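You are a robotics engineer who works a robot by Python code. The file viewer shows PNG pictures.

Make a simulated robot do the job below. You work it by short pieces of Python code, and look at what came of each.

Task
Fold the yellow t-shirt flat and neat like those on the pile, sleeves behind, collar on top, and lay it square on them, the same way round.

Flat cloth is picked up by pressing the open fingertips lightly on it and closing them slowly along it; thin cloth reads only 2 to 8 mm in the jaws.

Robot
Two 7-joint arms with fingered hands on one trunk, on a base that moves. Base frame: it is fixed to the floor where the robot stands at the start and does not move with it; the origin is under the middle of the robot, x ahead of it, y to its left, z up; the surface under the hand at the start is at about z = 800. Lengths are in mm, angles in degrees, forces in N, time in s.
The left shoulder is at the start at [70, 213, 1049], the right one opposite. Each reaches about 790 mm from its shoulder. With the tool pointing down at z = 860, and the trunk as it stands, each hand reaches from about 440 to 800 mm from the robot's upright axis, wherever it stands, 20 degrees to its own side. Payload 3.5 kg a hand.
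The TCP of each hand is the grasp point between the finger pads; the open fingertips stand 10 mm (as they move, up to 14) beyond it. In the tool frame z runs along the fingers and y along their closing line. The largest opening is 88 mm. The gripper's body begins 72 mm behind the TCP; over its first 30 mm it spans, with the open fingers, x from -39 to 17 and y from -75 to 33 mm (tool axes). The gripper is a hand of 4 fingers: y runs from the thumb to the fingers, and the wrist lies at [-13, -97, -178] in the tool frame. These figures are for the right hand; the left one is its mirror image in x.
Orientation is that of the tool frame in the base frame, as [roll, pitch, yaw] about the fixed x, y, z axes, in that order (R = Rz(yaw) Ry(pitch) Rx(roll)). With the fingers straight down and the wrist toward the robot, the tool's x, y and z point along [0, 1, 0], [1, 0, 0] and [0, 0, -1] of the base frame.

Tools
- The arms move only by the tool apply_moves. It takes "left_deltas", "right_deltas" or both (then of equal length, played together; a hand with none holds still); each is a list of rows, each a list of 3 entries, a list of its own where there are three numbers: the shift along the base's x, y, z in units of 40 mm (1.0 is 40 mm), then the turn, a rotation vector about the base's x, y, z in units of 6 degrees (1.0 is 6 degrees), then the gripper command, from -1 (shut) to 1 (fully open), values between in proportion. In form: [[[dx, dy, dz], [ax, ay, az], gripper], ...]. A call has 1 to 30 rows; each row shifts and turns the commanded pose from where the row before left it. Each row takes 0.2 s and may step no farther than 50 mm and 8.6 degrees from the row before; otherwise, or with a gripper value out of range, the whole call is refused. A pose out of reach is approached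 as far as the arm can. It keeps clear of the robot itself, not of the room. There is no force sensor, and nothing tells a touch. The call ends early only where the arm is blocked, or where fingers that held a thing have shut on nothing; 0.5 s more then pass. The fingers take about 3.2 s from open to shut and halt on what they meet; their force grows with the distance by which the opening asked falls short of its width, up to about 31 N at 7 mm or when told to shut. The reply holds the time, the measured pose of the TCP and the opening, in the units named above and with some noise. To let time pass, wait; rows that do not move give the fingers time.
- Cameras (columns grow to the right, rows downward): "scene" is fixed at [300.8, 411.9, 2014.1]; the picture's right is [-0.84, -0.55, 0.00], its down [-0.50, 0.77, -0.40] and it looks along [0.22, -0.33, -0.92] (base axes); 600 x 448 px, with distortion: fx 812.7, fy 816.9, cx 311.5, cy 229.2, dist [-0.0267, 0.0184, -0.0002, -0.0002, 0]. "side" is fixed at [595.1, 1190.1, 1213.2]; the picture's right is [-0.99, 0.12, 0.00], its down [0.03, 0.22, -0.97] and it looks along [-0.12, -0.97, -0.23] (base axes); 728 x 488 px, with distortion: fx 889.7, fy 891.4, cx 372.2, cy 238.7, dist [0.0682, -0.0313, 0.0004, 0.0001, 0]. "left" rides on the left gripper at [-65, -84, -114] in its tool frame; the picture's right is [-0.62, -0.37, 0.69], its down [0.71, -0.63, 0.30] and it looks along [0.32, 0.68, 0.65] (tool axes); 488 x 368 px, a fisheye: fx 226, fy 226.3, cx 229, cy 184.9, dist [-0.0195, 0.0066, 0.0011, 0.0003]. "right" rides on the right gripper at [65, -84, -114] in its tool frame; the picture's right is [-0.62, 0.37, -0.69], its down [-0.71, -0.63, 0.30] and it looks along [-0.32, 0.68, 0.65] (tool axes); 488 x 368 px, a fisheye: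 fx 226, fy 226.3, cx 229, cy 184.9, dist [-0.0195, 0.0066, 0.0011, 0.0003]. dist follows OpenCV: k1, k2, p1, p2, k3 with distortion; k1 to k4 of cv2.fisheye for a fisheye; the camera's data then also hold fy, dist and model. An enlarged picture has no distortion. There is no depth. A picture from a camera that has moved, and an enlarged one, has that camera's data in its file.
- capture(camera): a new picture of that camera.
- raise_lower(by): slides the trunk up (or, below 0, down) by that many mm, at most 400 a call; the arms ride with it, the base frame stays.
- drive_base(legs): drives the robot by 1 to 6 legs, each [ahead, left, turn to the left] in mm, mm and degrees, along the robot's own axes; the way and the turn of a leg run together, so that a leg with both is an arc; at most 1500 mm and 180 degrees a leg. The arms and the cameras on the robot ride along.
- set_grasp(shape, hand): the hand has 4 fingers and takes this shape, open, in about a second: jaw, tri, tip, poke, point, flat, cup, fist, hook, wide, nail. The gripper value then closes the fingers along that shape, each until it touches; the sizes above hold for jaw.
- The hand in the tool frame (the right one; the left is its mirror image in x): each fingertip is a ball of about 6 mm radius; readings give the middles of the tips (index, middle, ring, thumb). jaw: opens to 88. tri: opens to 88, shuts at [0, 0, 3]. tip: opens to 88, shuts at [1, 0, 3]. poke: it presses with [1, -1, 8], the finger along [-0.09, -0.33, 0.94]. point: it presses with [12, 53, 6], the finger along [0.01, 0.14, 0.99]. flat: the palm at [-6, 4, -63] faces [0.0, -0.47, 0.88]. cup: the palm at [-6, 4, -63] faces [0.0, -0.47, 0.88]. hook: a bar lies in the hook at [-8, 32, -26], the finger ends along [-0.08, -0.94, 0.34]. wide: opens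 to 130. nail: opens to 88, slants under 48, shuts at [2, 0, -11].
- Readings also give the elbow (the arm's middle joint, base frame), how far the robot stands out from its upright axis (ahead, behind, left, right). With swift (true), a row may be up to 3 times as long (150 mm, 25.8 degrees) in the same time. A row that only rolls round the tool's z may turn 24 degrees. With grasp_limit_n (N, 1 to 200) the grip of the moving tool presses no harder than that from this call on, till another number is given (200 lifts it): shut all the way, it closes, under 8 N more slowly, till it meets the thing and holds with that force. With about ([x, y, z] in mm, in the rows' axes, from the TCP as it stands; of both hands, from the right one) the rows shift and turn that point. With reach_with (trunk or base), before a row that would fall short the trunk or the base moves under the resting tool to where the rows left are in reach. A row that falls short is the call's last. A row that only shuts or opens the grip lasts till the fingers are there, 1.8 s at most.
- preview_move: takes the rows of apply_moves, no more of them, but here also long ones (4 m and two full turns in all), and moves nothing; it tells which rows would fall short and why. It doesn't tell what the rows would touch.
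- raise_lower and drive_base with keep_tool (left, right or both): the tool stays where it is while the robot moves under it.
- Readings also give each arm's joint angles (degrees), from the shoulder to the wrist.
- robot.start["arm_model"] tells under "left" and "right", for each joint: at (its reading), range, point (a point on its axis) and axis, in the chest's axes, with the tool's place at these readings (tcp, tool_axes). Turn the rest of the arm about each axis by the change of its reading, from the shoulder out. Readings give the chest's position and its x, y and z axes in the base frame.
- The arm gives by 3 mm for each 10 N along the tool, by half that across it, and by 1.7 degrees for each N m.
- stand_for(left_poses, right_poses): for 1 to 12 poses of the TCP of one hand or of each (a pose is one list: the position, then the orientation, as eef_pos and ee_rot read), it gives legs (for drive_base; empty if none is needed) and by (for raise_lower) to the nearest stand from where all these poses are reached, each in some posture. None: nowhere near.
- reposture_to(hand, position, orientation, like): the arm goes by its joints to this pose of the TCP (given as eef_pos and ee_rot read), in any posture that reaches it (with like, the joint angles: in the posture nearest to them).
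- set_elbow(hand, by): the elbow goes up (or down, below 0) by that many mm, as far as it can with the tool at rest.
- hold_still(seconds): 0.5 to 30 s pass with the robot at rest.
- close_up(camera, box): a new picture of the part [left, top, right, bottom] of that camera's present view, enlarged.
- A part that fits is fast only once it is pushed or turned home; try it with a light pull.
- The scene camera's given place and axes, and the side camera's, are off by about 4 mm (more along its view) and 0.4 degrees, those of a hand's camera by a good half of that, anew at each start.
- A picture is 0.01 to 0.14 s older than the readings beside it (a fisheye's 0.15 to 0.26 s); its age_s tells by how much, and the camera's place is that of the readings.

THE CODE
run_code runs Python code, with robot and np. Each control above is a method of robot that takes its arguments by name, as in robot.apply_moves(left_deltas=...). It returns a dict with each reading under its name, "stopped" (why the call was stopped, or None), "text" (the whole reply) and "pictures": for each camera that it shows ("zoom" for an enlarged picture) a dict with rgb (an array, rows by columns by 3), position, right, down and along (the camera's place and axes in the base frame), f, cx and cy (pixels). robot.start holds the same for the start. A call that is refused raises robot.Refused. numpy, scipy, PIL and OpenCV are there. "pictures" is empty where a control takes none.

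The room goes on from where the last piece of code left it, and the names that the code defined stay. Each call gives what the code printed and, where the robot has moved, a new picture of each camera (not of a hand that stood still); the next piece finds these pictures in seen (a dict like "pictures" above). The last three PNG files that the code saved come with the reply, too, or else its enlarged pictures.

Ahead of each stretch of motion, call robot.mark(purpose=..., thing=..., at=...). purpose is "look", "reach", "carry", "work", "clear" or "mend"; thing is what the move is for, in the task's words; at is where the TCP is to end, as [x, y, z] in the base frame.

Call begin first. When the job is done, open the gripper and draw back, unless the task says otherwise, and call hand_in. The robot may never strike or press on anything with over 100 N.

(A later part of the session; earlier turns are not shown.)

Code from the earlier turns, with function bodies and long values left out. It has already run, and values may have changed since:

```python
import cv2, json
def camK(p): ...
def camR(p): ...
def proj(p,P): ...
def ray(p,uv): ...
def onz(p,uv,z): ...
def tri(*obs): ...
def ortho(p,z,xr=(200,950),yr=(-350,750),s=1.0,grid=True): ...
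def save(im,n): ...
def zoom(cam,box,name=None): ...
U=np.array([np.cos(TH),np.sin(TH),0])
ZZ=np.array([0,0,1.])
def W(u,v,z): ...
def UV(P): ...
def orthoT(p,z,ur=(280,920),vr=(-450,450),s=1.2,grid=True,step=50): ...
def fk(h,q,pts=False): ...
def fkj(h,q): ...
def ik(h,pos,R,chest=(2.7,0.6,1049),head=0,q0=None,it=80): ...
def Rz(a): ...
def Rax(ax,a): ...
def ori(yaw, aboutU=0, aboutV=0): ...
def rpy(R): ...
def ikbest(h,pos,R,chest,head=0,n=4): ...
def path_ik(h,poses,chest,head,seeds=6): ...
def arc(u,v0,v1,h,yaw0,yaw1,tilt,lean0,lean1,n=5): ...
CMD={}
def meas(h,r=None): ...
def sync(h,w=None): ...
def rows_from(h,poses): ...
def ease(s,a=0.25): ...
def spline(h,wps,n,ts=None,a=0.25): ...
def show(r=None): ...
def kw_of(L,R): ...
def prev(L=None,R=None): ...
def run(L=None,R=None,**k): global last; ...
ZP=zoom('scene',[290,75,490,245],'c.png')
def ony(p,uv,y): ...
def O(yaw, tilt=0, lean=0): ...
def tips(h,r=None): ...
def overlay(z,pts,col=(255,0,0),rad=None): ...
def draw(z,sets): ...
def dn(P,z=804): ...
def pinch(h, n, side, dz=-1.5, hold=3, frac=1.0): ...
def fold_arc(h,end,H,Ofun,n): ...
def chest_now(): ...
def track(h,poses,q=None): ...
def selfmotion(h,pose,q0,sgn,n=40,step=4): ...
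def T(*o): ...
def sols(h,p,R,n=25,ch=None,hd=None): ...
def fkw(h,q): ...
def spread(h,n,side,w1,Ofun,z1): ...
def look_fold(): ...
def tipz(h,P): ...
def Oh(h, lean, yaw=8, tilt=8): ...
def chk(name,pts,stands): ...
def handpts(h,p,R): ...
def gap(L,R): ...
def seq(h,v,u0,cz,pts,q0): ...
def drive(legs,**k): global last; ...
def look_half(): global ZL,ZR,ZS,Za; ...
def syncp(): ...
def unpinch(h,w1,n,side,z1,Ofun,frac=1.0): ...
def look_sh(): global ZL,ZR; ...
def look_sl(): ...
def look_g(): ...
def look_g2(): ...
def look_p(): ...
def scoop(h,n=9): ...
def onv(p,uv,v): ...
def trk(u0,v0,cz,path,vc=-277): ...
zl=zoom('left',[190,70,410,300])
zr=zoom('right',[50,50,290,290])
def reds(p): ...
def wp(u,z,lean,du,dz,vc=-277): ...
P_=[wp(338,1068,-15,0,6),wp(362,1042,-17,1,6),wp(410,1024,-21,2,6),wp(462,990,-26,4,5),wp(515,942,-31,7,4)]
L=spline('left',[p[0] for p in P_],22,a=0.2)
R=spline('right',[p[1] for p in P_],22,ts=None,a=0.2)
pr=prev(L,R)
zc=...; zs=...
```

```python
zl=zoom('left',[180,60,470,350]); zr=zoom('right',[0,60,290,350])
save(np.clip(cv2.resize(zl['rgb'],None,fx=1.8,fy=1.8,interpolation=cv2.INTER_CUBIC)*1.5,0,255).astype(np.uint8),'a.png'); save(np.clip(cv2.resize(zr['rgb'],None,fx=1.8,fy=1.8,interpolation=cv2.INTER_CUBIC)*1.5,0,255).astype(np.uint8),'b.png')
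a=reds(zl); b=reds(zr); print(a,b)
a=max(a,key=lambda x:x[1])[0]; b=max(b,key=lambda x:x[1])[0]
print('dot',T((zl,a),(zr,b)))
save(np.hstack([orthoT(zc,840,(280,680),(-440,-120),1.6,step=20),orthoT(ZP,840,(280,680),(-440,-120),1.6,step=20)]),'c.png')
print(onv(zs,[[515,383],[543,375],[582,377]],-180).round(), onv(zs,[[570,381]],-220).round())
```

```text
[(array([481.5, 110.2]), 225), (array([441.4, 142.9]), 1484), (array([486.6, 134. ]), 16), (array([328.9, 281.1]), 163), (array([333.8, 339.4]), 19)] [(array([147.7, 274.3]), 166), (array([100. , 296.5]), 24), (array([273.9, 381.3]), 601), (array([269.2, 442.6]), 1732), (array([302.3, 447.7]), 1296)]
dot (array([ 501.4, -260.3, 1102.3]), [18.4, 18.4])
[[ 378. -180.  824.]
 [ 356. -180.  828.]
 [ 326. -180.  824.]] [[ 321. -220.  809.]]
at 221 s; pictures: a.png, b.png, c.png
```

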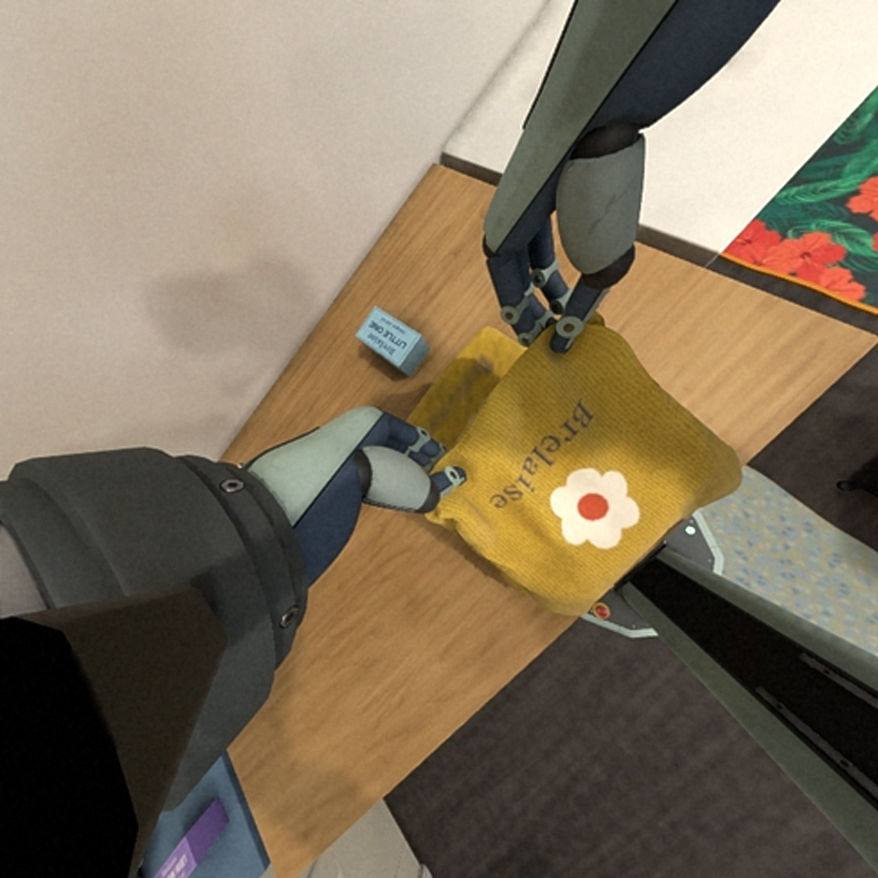

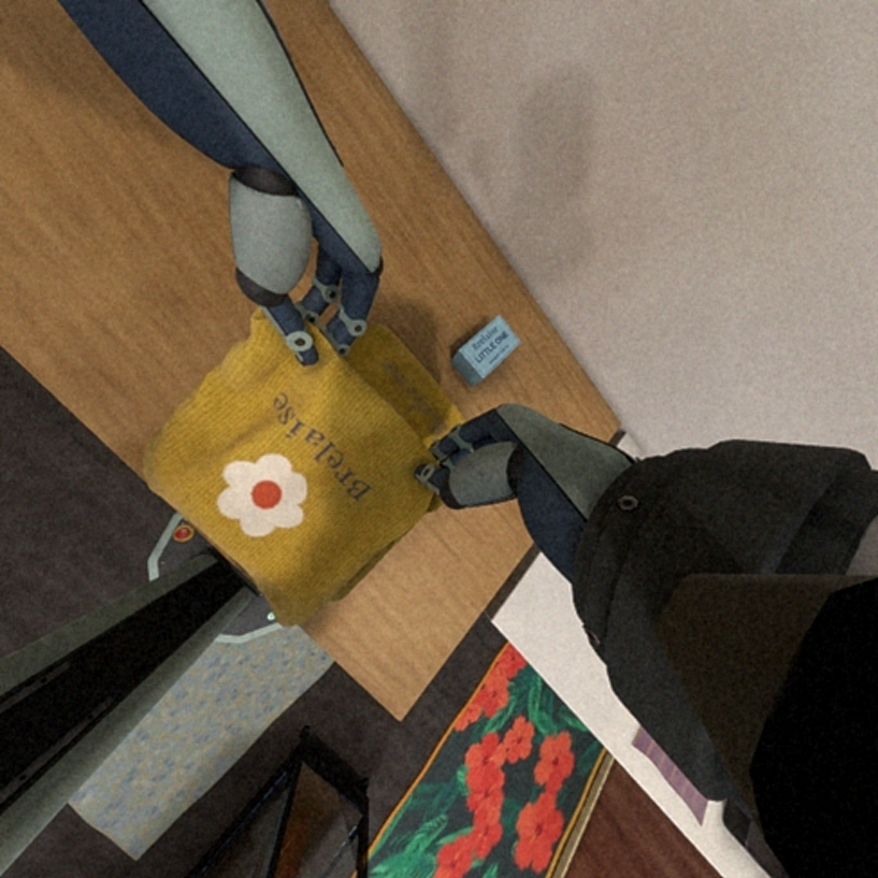

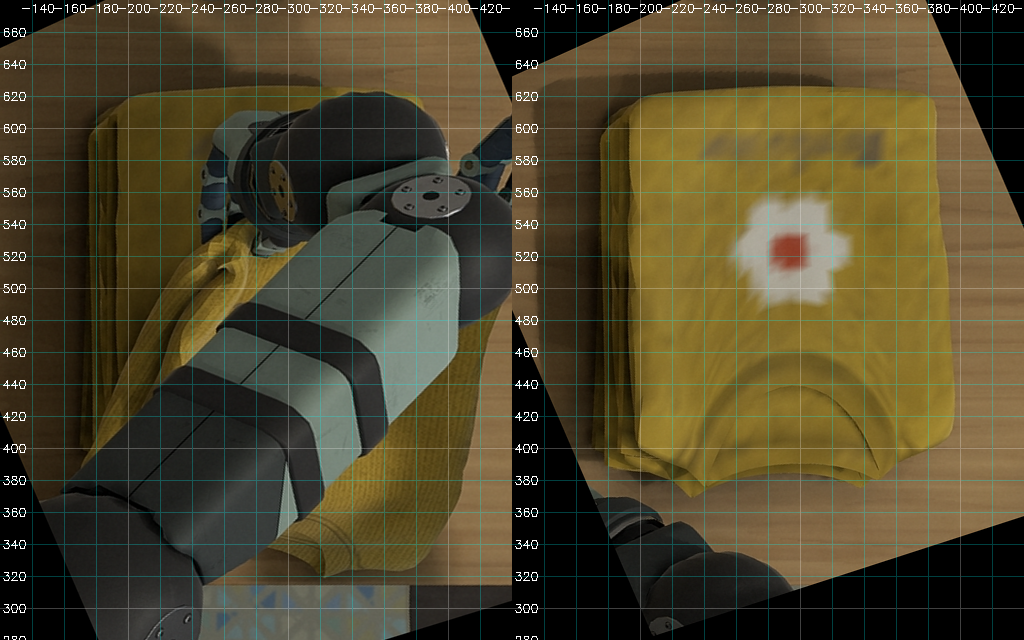

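```python
print('dot',T((zl,(328.9,281.1)),(zr,(147.7,274.3))))
print('lowest knuckle',onv(zs,[[305,243],[290,242]],-205).round())
P_=[wp(560,905,-35,9,2,-275.5),wp(600,879,-37,11,0,-274.5)]
L=spline('left',[p[0] for p in P_],11,a=0.3); R=spline('right',[p[1] for p in P_],11,a=0.3)
print(gap(L,R))
pr=prev(L,R)
if 'every row' in pr['text']:
    r=run(L,R)
    zs=zoom('side',[200,170,420,340],'a.png'); zc=zoom('scene',[280,60,520,260],'b.png')
    zl=zoom('left',[200,80,460,340]); zr=zoom('right',[0,80,260,340])
    save(np.clip(np.hstack([cv2.resize(z_['rgb'],None,fx=1.5,fy=1.5,interpolation=cv2.INTER_CUBIC) for z_ in (zl,zr)])*1.5,0,255).astype(np.uint8),'c.png')
    print(reds(zl),reds(zr))
```

```text
dot (array([ 421.1, -268.3,  902.5]), [0.7, 0.7])
lowest knuckle [[ 526. -205.  932.]
 [ 536. -205.  934.]]
[ 9.  9.  9.  9.  9.  9.  9.  9. 10. 10. 10.]
left_deltas max step 13.4 0.9
right_deltas max step 14.1 0.9
every row is in reach
left fingertips at the last pose, as now bent (base frame): [[630.0, -114.0, 870.0], [626.0, -102.0, 871.0], [621.0, -86.0, 876.0], [621.0, -113.0, 881.0]]
right fingertips at the last pose, as now bent (base frame): [[659.0, -214.0, 870.0], [660.0, -230.0, 870.0], [660.0, -245.0, 872.0], [652.0, -219.0, 881.0]]
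left uvz [ 595.4 -214.4  878.8] cmd [ 594.5 -215.2  879. ] roterr [-0.6 -0.1  0.1] w 3.7 q [114.3, 1.4, 41.0, 48.9, 50.0, -56.6, -31.9] elb [ 366.  -85. 1151.]
right uvz [ 605.1 -333.4  879.1] cmd [ 605.5 -333.8  879. ] roterr [-0.6 -0.5  0.2] w 3.5 q [111.6, -6.2, 35.4, 39.0, 47.6, -63.1, -30.2] elb [ 365. -450. 1135.]
base [65.3, -281.3, 9.8] [  21.4 -284.  1049.2] t 224.1 stopped None
[(array([483.9, 136.9]), 108), (array([350.3, 288.5]), 306)] [(array([123.9, 288.2]), 378), (array([258.4, 396.8]), 53), (array([264.7, 441.9]), 1290), (array([298.4, 456.3]), 699)]
at 226 s; pictures: scene, right, left, side, a.png, b.png, c.png
```

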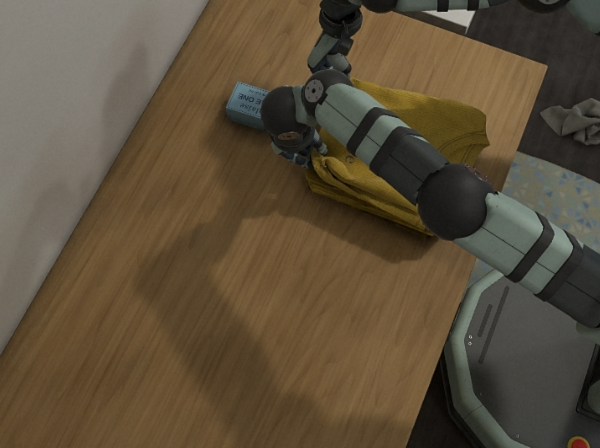

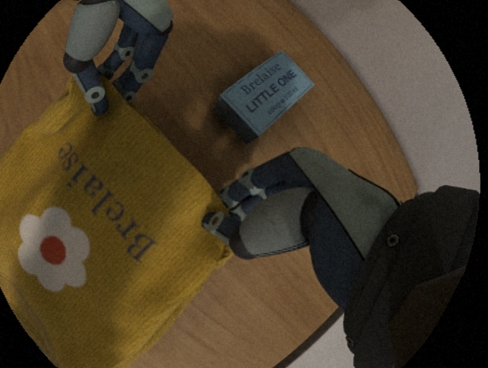

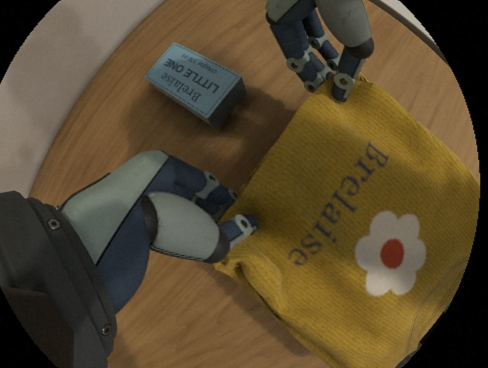

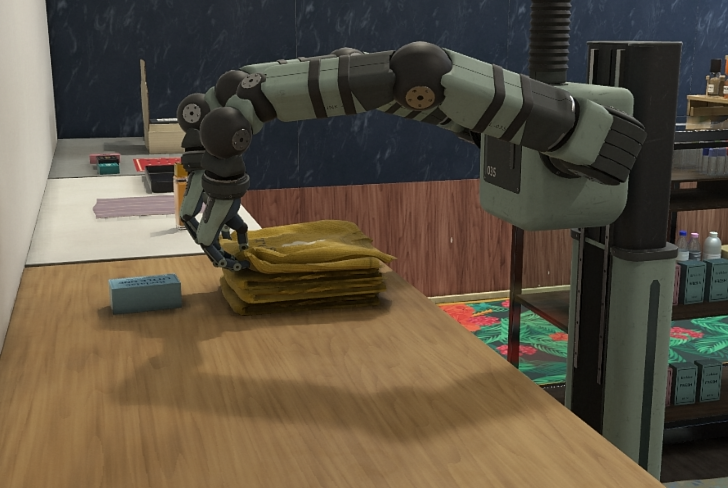

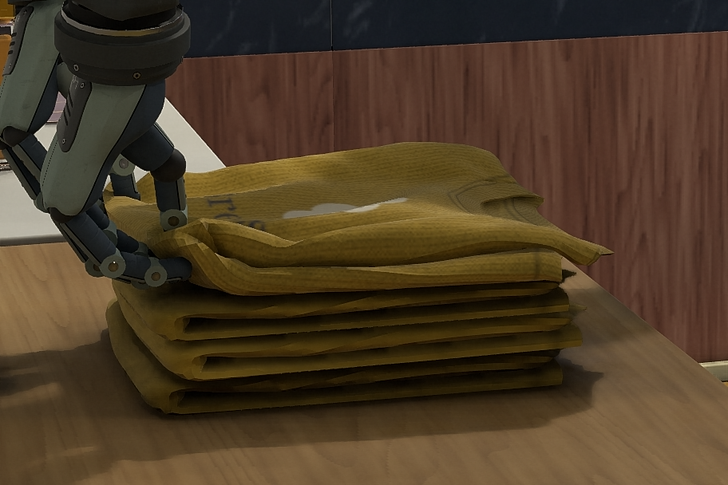

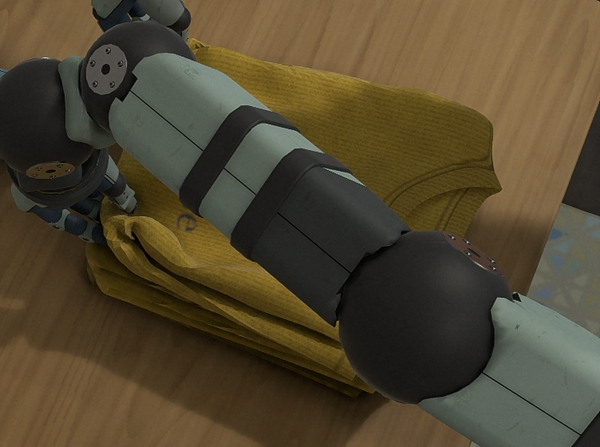

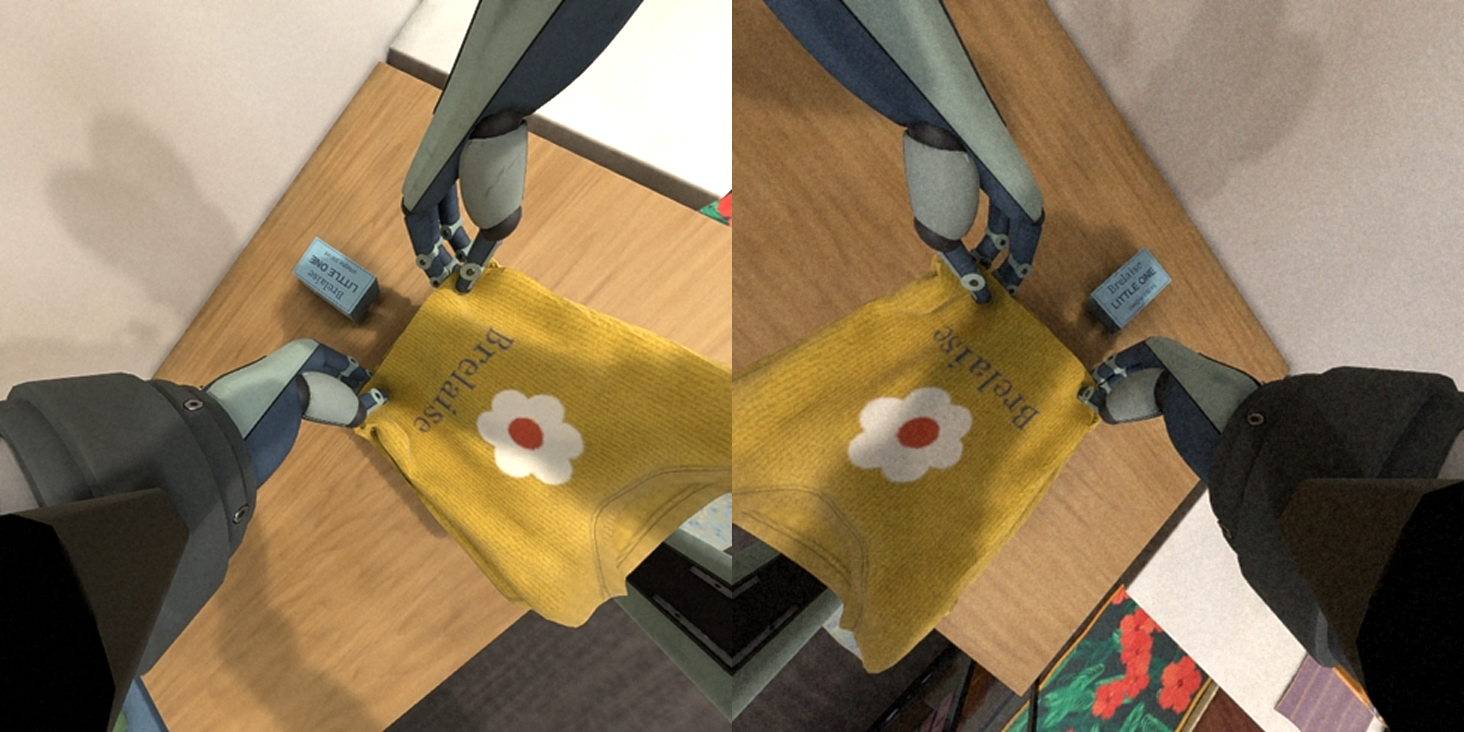

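```python
print('dot',T((zl,(350.3,288.5)),(zr,(123.9,288.2))))
a=orthoT(zc,875,(330,670),(-430,-130),2.0,step=20); b=orthoT(ZP,856,(330,670),(-430,-130),2.0,step=20)
save(np.hstack([a,b]),'a.png')
fl=robot.capture(camera='left')['pictures']['left']; fr=robot.capture(camera='right')['pictures']['right']
a=orthoT(fl,878,(330,670),(-430,-130),2.0,step=20); b=orthoT(fr,878,(330,670),(-430,-130),2.0,step=20)
save(np.clip(np.hstack([a,b])*1.5,0,255).astype(np.uint8),'b.png')
print(onv(zs,[[561,270],[590,262],[168,235],[178,330]],-180).round(), onv(zs,[[613,252],[575,273]],-222).round())
```

```text
dot (array([ 500.7, -270.1,  889. ]), [0.5, 0.5])
[[ 398. -180.  868.]
 [ 382. -180.  871.]
 [ 606. -180.  903.]
 [ 603. -180.  852.]] [[ 355. -222.  865.]
 [ 377. -222.  854.]]
at 230 s; pictures: a.png, b.png
```

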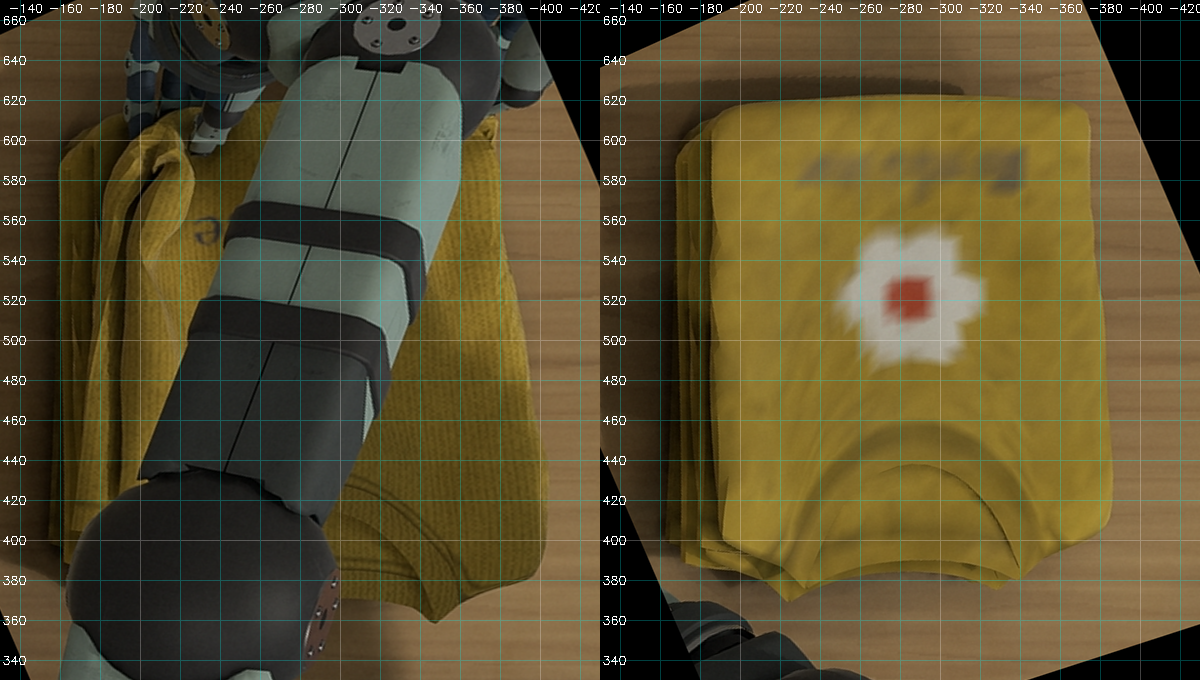

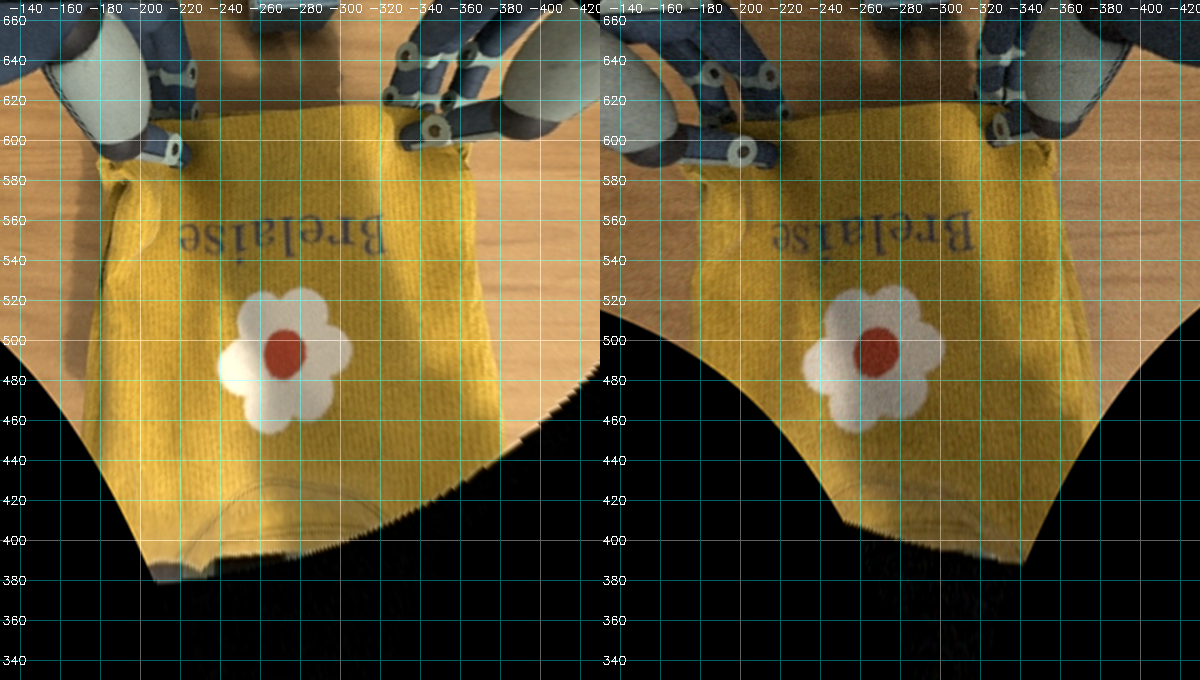

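```python
robot.mark(purpose='carry',thing='yellow t-shirt',at=[float(x) for x in W(611,-274,877)])
P_=[wp(611,877,-32,10,0,-274)]
L=spline('left',[p[0] for p in P_],3,a=0.4); R=spline('right',[p[1] for p in P_],3,a=0.4)
pr=prev(L,R)
assert 'every row' in pr['text']
r=run(L,R)
def fingerpath(h,n,duf,lean1,w1,dz=0):
    # fingertips slide level along +u while the thumb lifts off
    p,R_,w=CMD[h]; f0=p+R_@np.array([0,6+2,3.]); out=[]
    for i in range(1,n+1):
        s=i/n; ww=4+(w1-4)*min(1,s*1.25); s2=np.clip((s-0.15)/0.85,0,1); s2=s2*s2*(3-2*s2)
        Rr=Oh(h,-32+(lean1+32)*s2,10,8); f=f0+U*duf*s2+ZZ*dz*s2
        out.append((f-Rr@np.array([0,6+ww/2,3.]),Rr,ww))
    return out
L=fingerpath('left',11,46,-16,42,2); R=fingerpath('right',11,42,-16,42,2)
for p,R_,w in L: print(UV(p).round(),'thumb',UV(p+R_@np.array([0,-6-w/2,2])).round(),'fing',UV(p+R_@np.array([0,6+w/2,3])).round())
print(gap(L,R)); pr=prev(L,R)
```

```text
left_deltas max step 6.3 2.7
right_deltas max step 5.7 2.7
every row is in reach
left fingertips at the last pose, as now bent (base frame): [[642.0, -112.0, 869.0], [638.0, -100.0, 869.0], [632.0, -84.0, 874.0], [632.0, -111.0, 879.0]]
right fingertips at the last pose, as now bent (base frame): [[671.0, -212.0, 869.0], [672.0, -228.0, 869.0], [671.0, -243.0, 870.0], [662.0, -217.0, 878.0]]
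left uvz [ 606.6 -213.6  876.9] cmd [ 606.  -214.7  877. ] roterr [-0.4 -0.2 -0.1] w 3.7 q [115.0, 3.7, 43.9, 52.6, 48.9, -48.9, -31.5] elb [ 365.  -73. 1155.]
right uvz [ 615.2 -332.6  877.4] cmd [ 616.  -333.3  877. ] roterr [-0.2 -0.6 -0.2] w 3.5 q [112.8, -2.8, 41.4, 44.4, 48.4, -52.9, -30.7] elb [ 365. -465. 1143.]
base [65.3, -281.3, 9.8] [  20.9 -284.1 1049.2] t 231.3 stopped None
[ 604. -214.  878.] thumb [ 595. -213.  881.] fing [ 611. -216.  870.]
[ 603. -214.  879.] thumb [ 591. -212.  884.] fing [ 611. -216.  870.]
[ 603. -214.  880.] thumb [ 590. -211.  886.] fing [ 614. -216.  871.]
[ 605. -213.  881.] thumb [ 590. -211.  887.] fing [ 618. -216.  871.]
[ 609. -213.  882.] thumb [ 592. -210.  888.] fing [ 625. -216.  871.]
[ 614. -212.  882.] thumb [ 594. -209.  889.] fing [ 632. -216.  871.]
[ 619. -212.  883.] thumb [ 597. -208.  889.] fing [ 639. -216.  872.]
[ 623. -212.  883.] thumb [ 599. -208.  889.] fing [ 646. -216.  872.]
[ 627. -211.  883.] thumb [ 601. -207.  888.] fing [ 652. -216.  872.]
[ 631. -211.  882.] thumb [ 605. -207.  887.] fing [ 656. -216.  872.]
[ 632. -211.  882.] thumb [ 606. -207.  887.] fing [ 657. -216.  872.]
[10. 11. 12. 12. 13. 13. 14. 15. 15. 15. 15.]
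left_deltas max step 4.9 2.6
right_deltas max step 4.3 2.6
every row is in reach
left fingertips at the last pose, as now bent (base frame): [[669.0, -104.0, 876.0], [665.0, -92.0, 876.0], [658.0, -76.0, 879.0], [657.0, -104.0, 883.0]]
right fingertips at the last pose, as now bent (base frame): [[695.0, -211.0, 876.0], [696.0, -227.0, 875.0], [695.0, -242.0, 876.0], [684.0, -217.0, 883.0]]
at 231 s; pictures: scene, right, left, side
```

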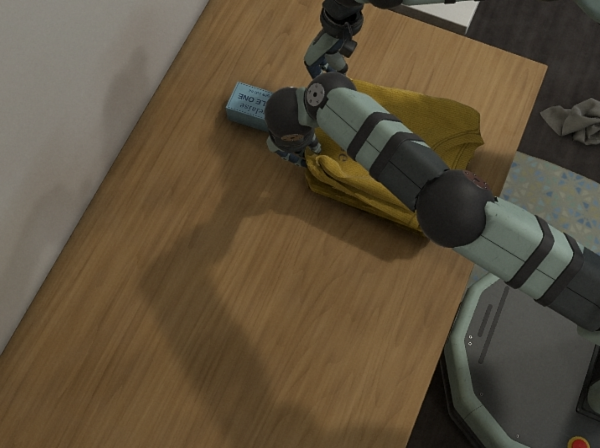

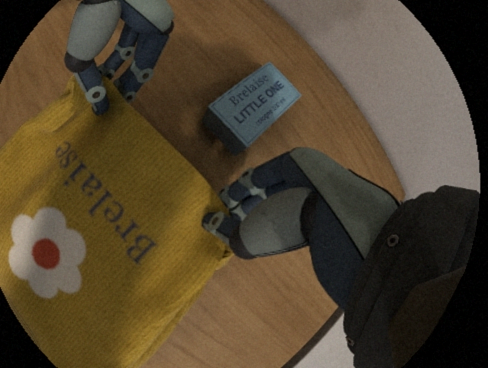

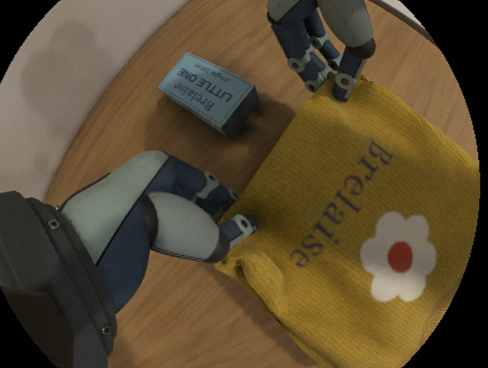

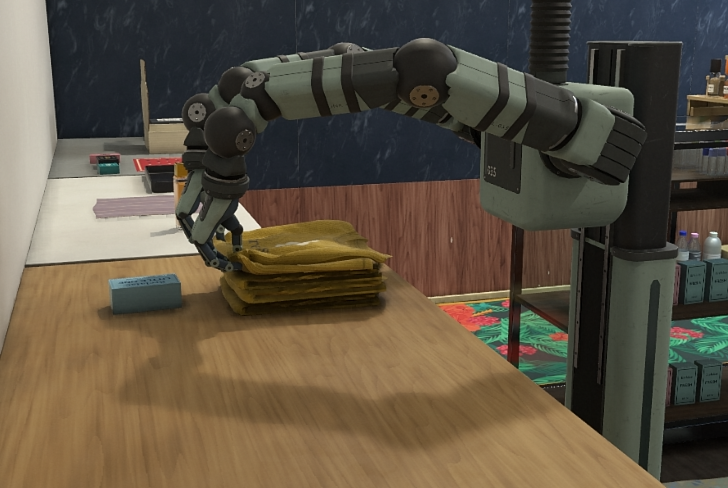

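```python
robot.mark(purpose='clear',thing='yellow t-shirt',at=[float(x) for x in (L[-1][0]+R[-1][0])/2])
r=run(L,R)
for h in ('left','right'): print(h,UV(tips(h)).round())
zs=zoom('side',[200,190,400,330],'a.png'); zc=zoom('scene',[280,60,520,260],'b.png')
def handviews(name='c.png'):
    global zl,zr
    zl=zoom('left',[200,100,440,340]); zr=zoom('right',[15,100,255,340])
    save(np.clip(np.hstack([cv2.resize(z_['rgb'],None,fx=1.5,fy=1.5,interpolation=cv2.INTER_CUBIC) for z_ in (zl,zr)])*1.5,0,255).astype(np.uint8),name)
handviews()
```

```text
left uvz [ 632.6 -211.   881.7] cmd [ 632.3 -211.4  882. ] roterr [-0.5 -0.1 -0.1] w 40.3 q [118.2, 12.6, 50.0, 68.5, 43.0, -25.3, -28.4] elb [ 355.  -30. 1172.]
right uvz [ 636.8 -336.4  881.9] cmd [ 638.3 -336.6  882. ] roterr [-0.4 -0.6 -0. ] w 41.6 q [116.1, 8.2, 53.0, 63.6, 46.7, -24.7, -29.7] elb [ 359. -517. 1164.]
base [65.3, -281.3, 9.8] [  21.1 -284.  1049.6] t 234.1 stopped None
left [[ 656. -222.  873.]
 [ 658. -207.  870.]
 [ 661. -194.  871.]
 [ 605. -206.  886.]]
right [[ 661. -327.  873.]
 [ 663. -340.  872.]
 [ 666. -354.  872.]
 [ 609. -341.  886.]]
at 234 s; pictures: scene, right, left, side, a.png, b.png, c.png
```

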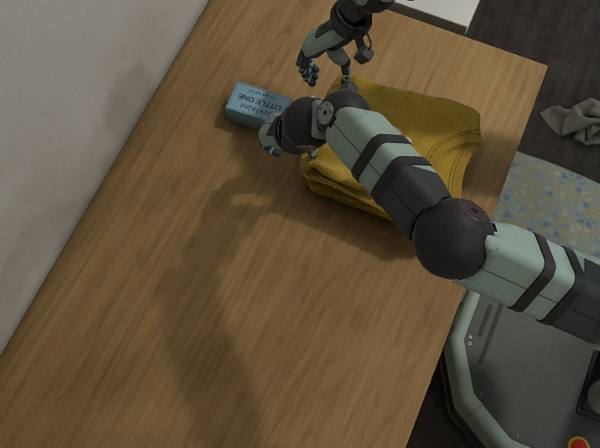

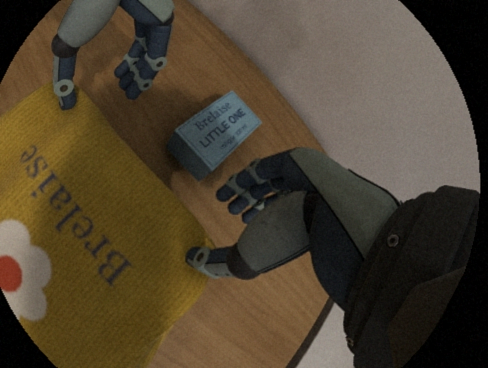

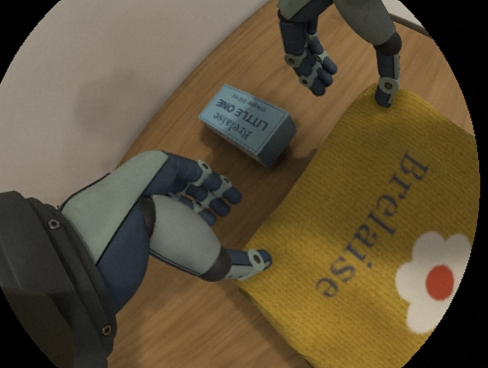

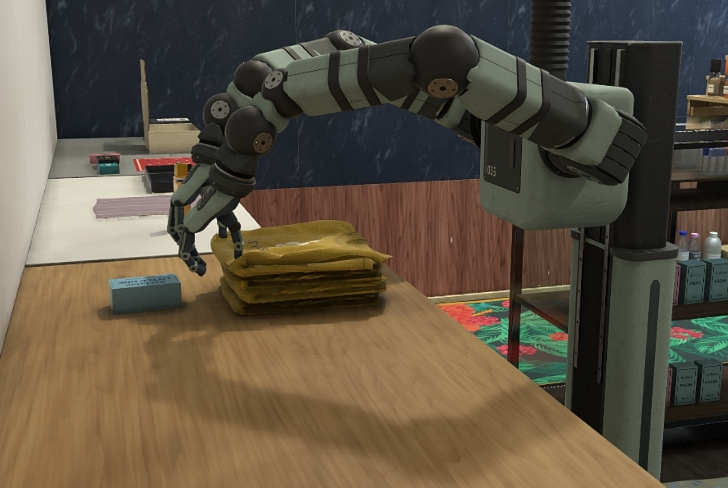

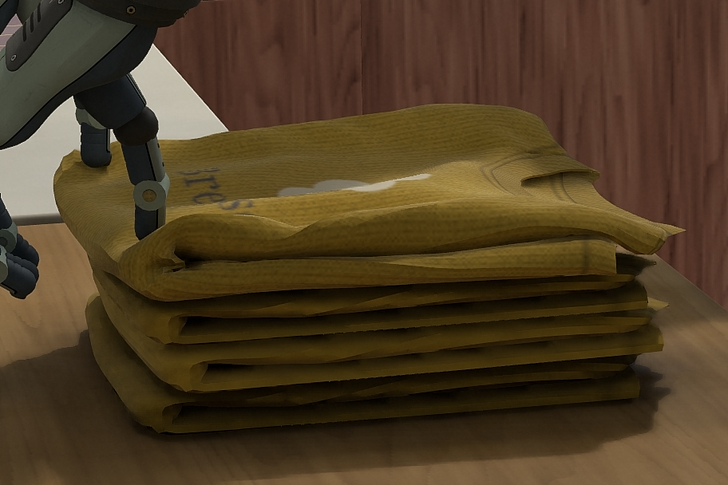

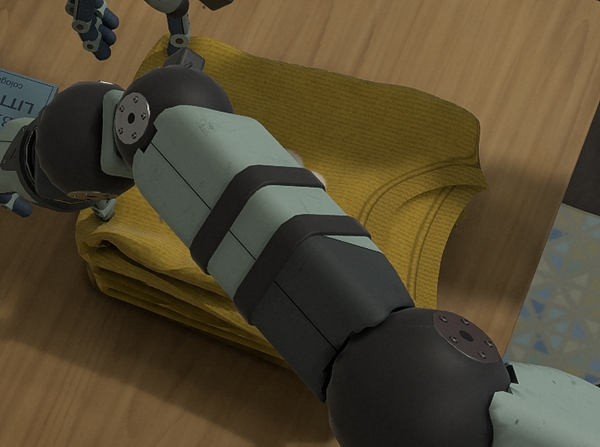

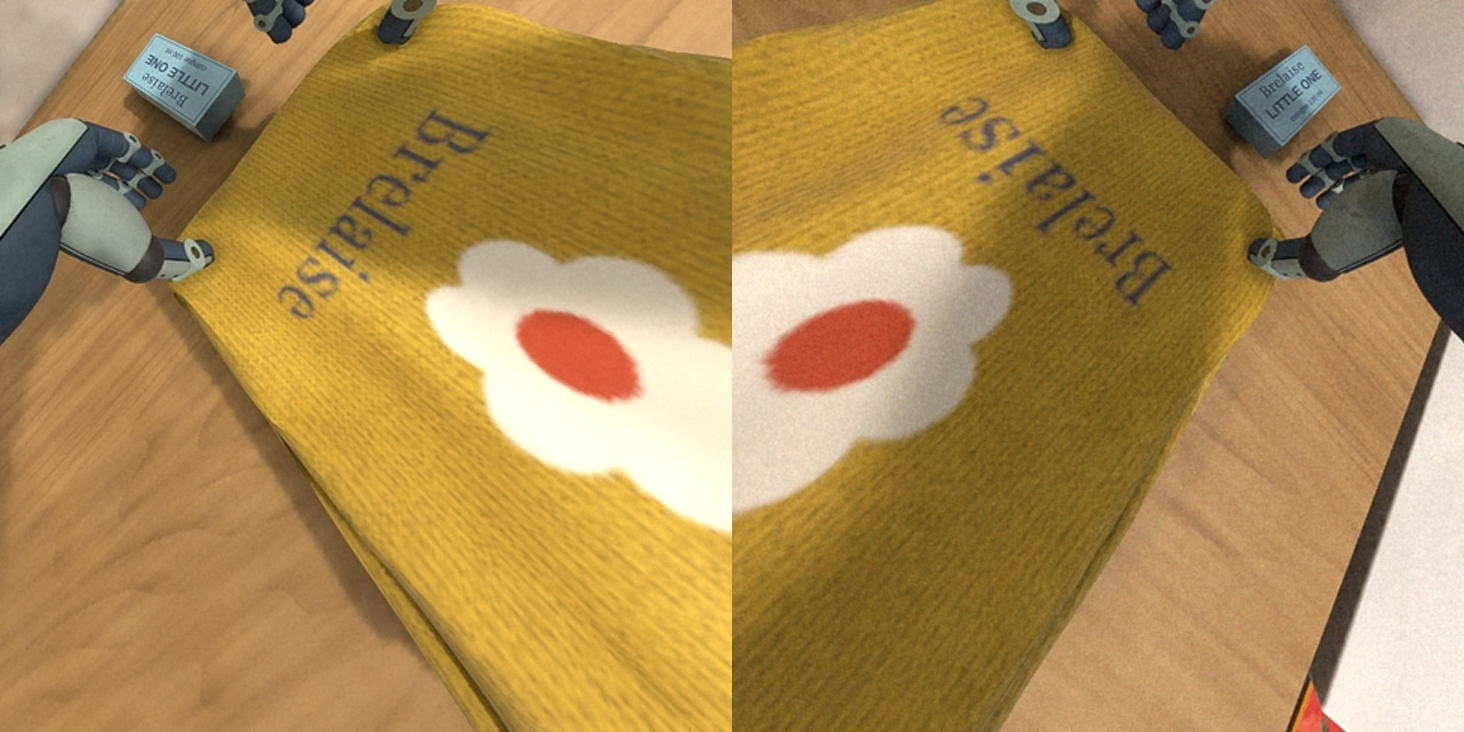

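```python
print('right edge',onv(zs,[[450,104],[520,107],[300,123],[200,137],[70,150]],-355).round())
print('left edge',onv(zs,[[400,205],[300,232],[230,215],[190,217],[560,215],[655,250],[610,245],[610,275],[400,260],[400,285],[170,298]],-182).round())
print('pile left top',onv(zs,[[180,318],[400,300],[640,280],[160,432],[635,397]],-182).round())
a=reds(zl); b=reds(zr); print(a,b)
print(T((zl,max(a,key=lambda x:x[1])[0]),(zr,max(b,key=lambda x:x[1])[0])))
fl=robot.capture(camera='left')['pictures']['left']; fr=robot.capture(camera='right')['pictures']['right']
def sweep(fl,fr,ur,vr,s=1.5,zs_=np.arange(860,915,1.0),win=25):
    best=None; sc=[]
    for z in zs_:
        A=cv2.cvtColor(orthoT(fl,z,ur,vr,s,grid=False),cv2.COLOR_RGB2GRAY).astype(np.float32); B=cv2.cvtColor(orthoT(fr,z,ur,vr,s,grid=False),cv2.COLOR_RGB2GRAY).astype(np.float32)
        A=cv2.GaussianBlur(A,(0,0),0.8)-cv2.GaussianBlur(A,(0,0),6); B=cv2.GaussianBlur(B,(0,0),0.8)-cv2.GaussianBlur(B,(0,0),6)
        k=(win,win); sc.append(cv2.blur(A*B,k)/np.sqrt(cv2.blur(A*A,k)*cv2.blur(B*B,k)+1e-3))
    sc=np.array(sc); return zs_[sc.argmax(0)],sc.max(0)
H,S=sweep(fl,fr,(440,640),(-390,-160))
np.set_printoptions(linewidth=200)
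print('v',[int(-160-j/1.5) for j in range(15,H.shape[1],22)])
for i in range(15,H.shape[0],22):
    print(int(640-i/1.5),[ (int(H[i,j]) if S[i,j]>0.45 else 0) for j in range(15,H.shape[1],22)])
save(np.hstack([orthoT(zc,883,(330,670),(-430,-130),2.0,step=20),orthoT(ZP,856,(330,670),(-430,-130),2.0,step=20)]),'a.png')
```

```text
right edge [[ 438. -355.  905.]
 [ 403. -355.  901.]
 [ 512. -355.  900.]
 [ 560. -355.  896.]
 [ 621. -355.  894.]]
left edge [[ 504. -182.  900.]
 [ 547. -182.  891.]
 [ 577. -182.  900.]
 [ 594. -182.  901.]
 [ 433. -182.  890.]
 [ 390. -182.  871.]
 [ 410. -182.  875.]
 [ 410. -182.  861.]
 [ 504. -182.  875.]
 [ 504. -182.  864.]
 [ 603. -182.  867.]]
pile left top [[ 599. -182.  857.]
 [ 505. -182.  858.]
 [ 396. -182.  858.]
 [ 609. -182.  808.]
 [ 399. -182.  804.]]
[(array([384.9, 235.8]), 2815)] [(array([ 72.5, 230.5]), 3695), (array([386. , 476.5]), 291), (array([400.3, 484.1]), 59)]
(array([ 508.1, -269.4,  887.9]), [0.4, 0.4])
v [-170, -184, -199, -214, -228, -243, -258, -272, -287, -302, -316, -331, -346, -360, -375]
630 [897, 0, 873, 884, 886, 871, 875, 860, 860, 0, 902, 888, 0, 911, 0]
615 [0, 0, 883, 891, 892, 893, 891, 891, 869, 0, 892, 896, 0, 0, 0]
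600 [899, 0, 0, 892, 894, 895, 891, 889, 0, 893, 892, 897, 0, 0, 0]
586 [0, 0, 901, 889, 894, 895, 890, 888, 0, 894, 893, 872, 900, 872, 0]
571 [886, 0, 899, 889, 893, 895, 889, 888, 891, 894, 894, 0, 900, 0, 0]
556 [0, 869, 0, 888, 892, 895, 889, 888, 891, 894, 894, 0, 898, 894, 891]
542 [0, 0, 0, 0, 0, 0, 888, 887, 883, 0, 0, 0, 0, 886, 887]
527 [0, 0, 0, 0, 0, 0, 884, 884, 887, 882, 0, 0, 0, 869, 892]
512 [0, 0, 0, 0, 0, 0, 0, 884, 885, 883, 0, 0, 908, 891, 872]
498 [0, 0, 0, 0, 0, 0, 0, 907, 905, 913, 0, 0, 891, 875, 862]
483 [0, 0, 0, 0, 0, 0, 0, 885, 882, 885, 889, 0, 0, 860, 0]
468 [0, 0, 0, 0, 0, 0, 0, 863, 860, 862, 0, 867, 0, 0, 0]
454 [0, 0, 0, 0, 0, 0, 0, 0, 0, 0, 0, 0, 0, 0, 0]
at 234 s; pictures: a.png
```

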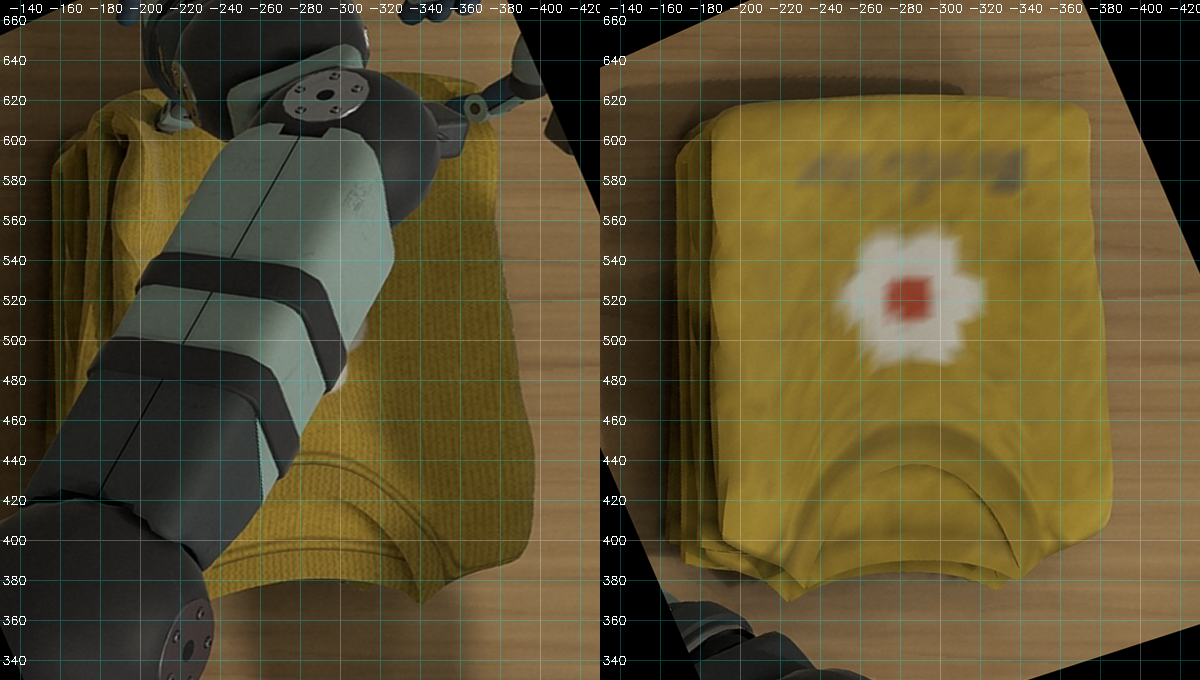

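```python
robot.mark(purpose='reach',thing='yellow t-shirt',at=[float(x) for x in W(500,-278,935)])
L=spline('left',[(W(630,-210,915),Oh('left',-13,10,6),48),(W(585,-207,936),Oh('left',-7,9,4),64),(W(505,-202,936),Oh('left',0,6,3),84)],12,a=0.3)
R=spline('right',[(W(636,-338,915),Oh('right',-13,10,6),48),(W(585,-345,936),Oh('right',-7,9,4),64),(W(495,-353,936),Oh('right',0,6,3),84)],12,a=0.3)
print(gap(L,R)); pr=prev(L,R)
assert 'every row' in pr['text']
r=run(L,R)
for h in ('left','right'): print(h,UV(tips(h)).round())
zs=zoom('side',[200,190,400,330],'a.png'); zc=zoom('scene',[280,60,520,260],'b.png')
fl=robot.capture(camera='left')['pictures']['left']; fr=robot.capture(camera='right')['pictures']['right']
save(np.clip(np.hstack([orthoT(f_,888,(330,670),(-430,-130),2.0,step=20) for f_ in (fl,fr)])*1.5,0,255).astype(np.uint8),'c.png')
def hmap(fl,fr,ur=(370,640),vr=(-400,-160),thr=0.5):
    H,S=sweep(fl,fr,ur,vr)
    print('v  ',[int(vr[1]-j/1.5) for j in range(15,H.shape[1],22)])
    for i in range(15,H.shape[0],22):
        print(int(ur[1]-i/1.5),' '.join('%5s'%(int(H[i,j]) if S[i,j]>thr else '.') for j in range(15,H.shape[1],22)))
hmap(fl,fr)
```

```text
[15. 13. 11.  9.  8.  8.  8.  9.  9.  8.  8.  8.]
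left_deltas max step 22.3 2.5
right_deltas max step 24.1 2.4
every row is in reach
left fingertips at the last pose, as now bent (base frame): [[560.0, -114.0, 933.0], [559.0, -100.0, 931.0], [558.0, -86.0, 934.0], [505.0, -113.0, 932.0]]
right fingertips at the last pose, as now bent (base frame): [[573.0, -249.0, 934.0], [577.0, -263.0, 933.0], [581.0, -276.0, 935.0], [521.0, -269.0, 934.0]]
left uvz [ 505.1 -201.7  935.5] cmd [ 505. -202.  936.] roterr [-0.5 -0.1 -0.2] w 81.2 q [138.0, 26.1, 58.1, 119.0, 55.2, 4.0, -4.0] elb [ 285.   35. 1244.]
right uvz [ 494.9 -352.7  936.3] cmd [ 495. -353.  936.] roterr [-0.2 -0.3 -0.1] w 79.0 q [137.5, 23.0, 61.0, 119.6, 57.8, 4.1, -0.2] elb [ 286. -590. 1247.]
base [65.3, -281.3, 9.8] [  19.9 -284.  1048.8] t 237.6 stopped None
left [[ 550. -212.  933.]
 [ 554. -197.  931.]
 [ 556. -183.  933.]
 [ 458. -197.  933.]]
right [[ 541. -342.  934.]
 [ 544. -356.  933.]
 [ 544. -371.  935.]
 [ 447. -358.  934.]]
v   [-170, -184, -199, -214, -228, -243, -258, -272, -287, -302, -316, -331, -346, -360, -375, -390]
630   902     .     .     .   873   870   866   900   880   876     .   886     .     .     .     .
615   906   885     .     .   885   879   880   883   884   885   885   898     .     .     .   881
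600     .     .     .     .   894   891   891   892   893   894   896   913   860     .     .     .
586   892   900     .     .   900   902   867   906   907   907     .     .   866     .     .   914
571   903   901     .     .     .   914   892   889   912   913     .     .   878     .     .   871
556     .   892   901   890   895   897   893   890   892   897   896   893   902     .     .   878
542   886   894   899   890   891   897   891   890   881   897   897   899   901     .     .     .
527   885   894   900   887   888   897   899   896   886   881   899   899   903   899     .     .
512     .   895   899   888   890   896   892   894   889   883   893   893     .   901     .     .
498     .   897   898     .   894   897   892   886   887   888   893     .     .     .     .     .
483     .     .   897     .     .   896   894   892   889   893   864   878     .     .     .     .
468     .   881     .     .     .   895   894   902   892   888   886   877     .     .     .     .
454     .   887     .     .     .     .   907   904   901     .     .     .     .     .     .     .
439     .     .     .     .     .     .   896     .     .     .     .     .     .     .     .     .
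424     .     .     .     .     .   889   892   900     .     .   867     .     .     .     .     .
410     .     .     .     .     .     .   885   891     .   860   866   869     .     .     .     .
395     .     .     .     .     .     .     .   896   912     .     .     .     .     .     .     .
380     .     .     .     .     .     .     .     .     .     .     .     .     .     .     .     .
at 238 s; pictures: scene, right, left, side, a.png, b.png, c.png
```

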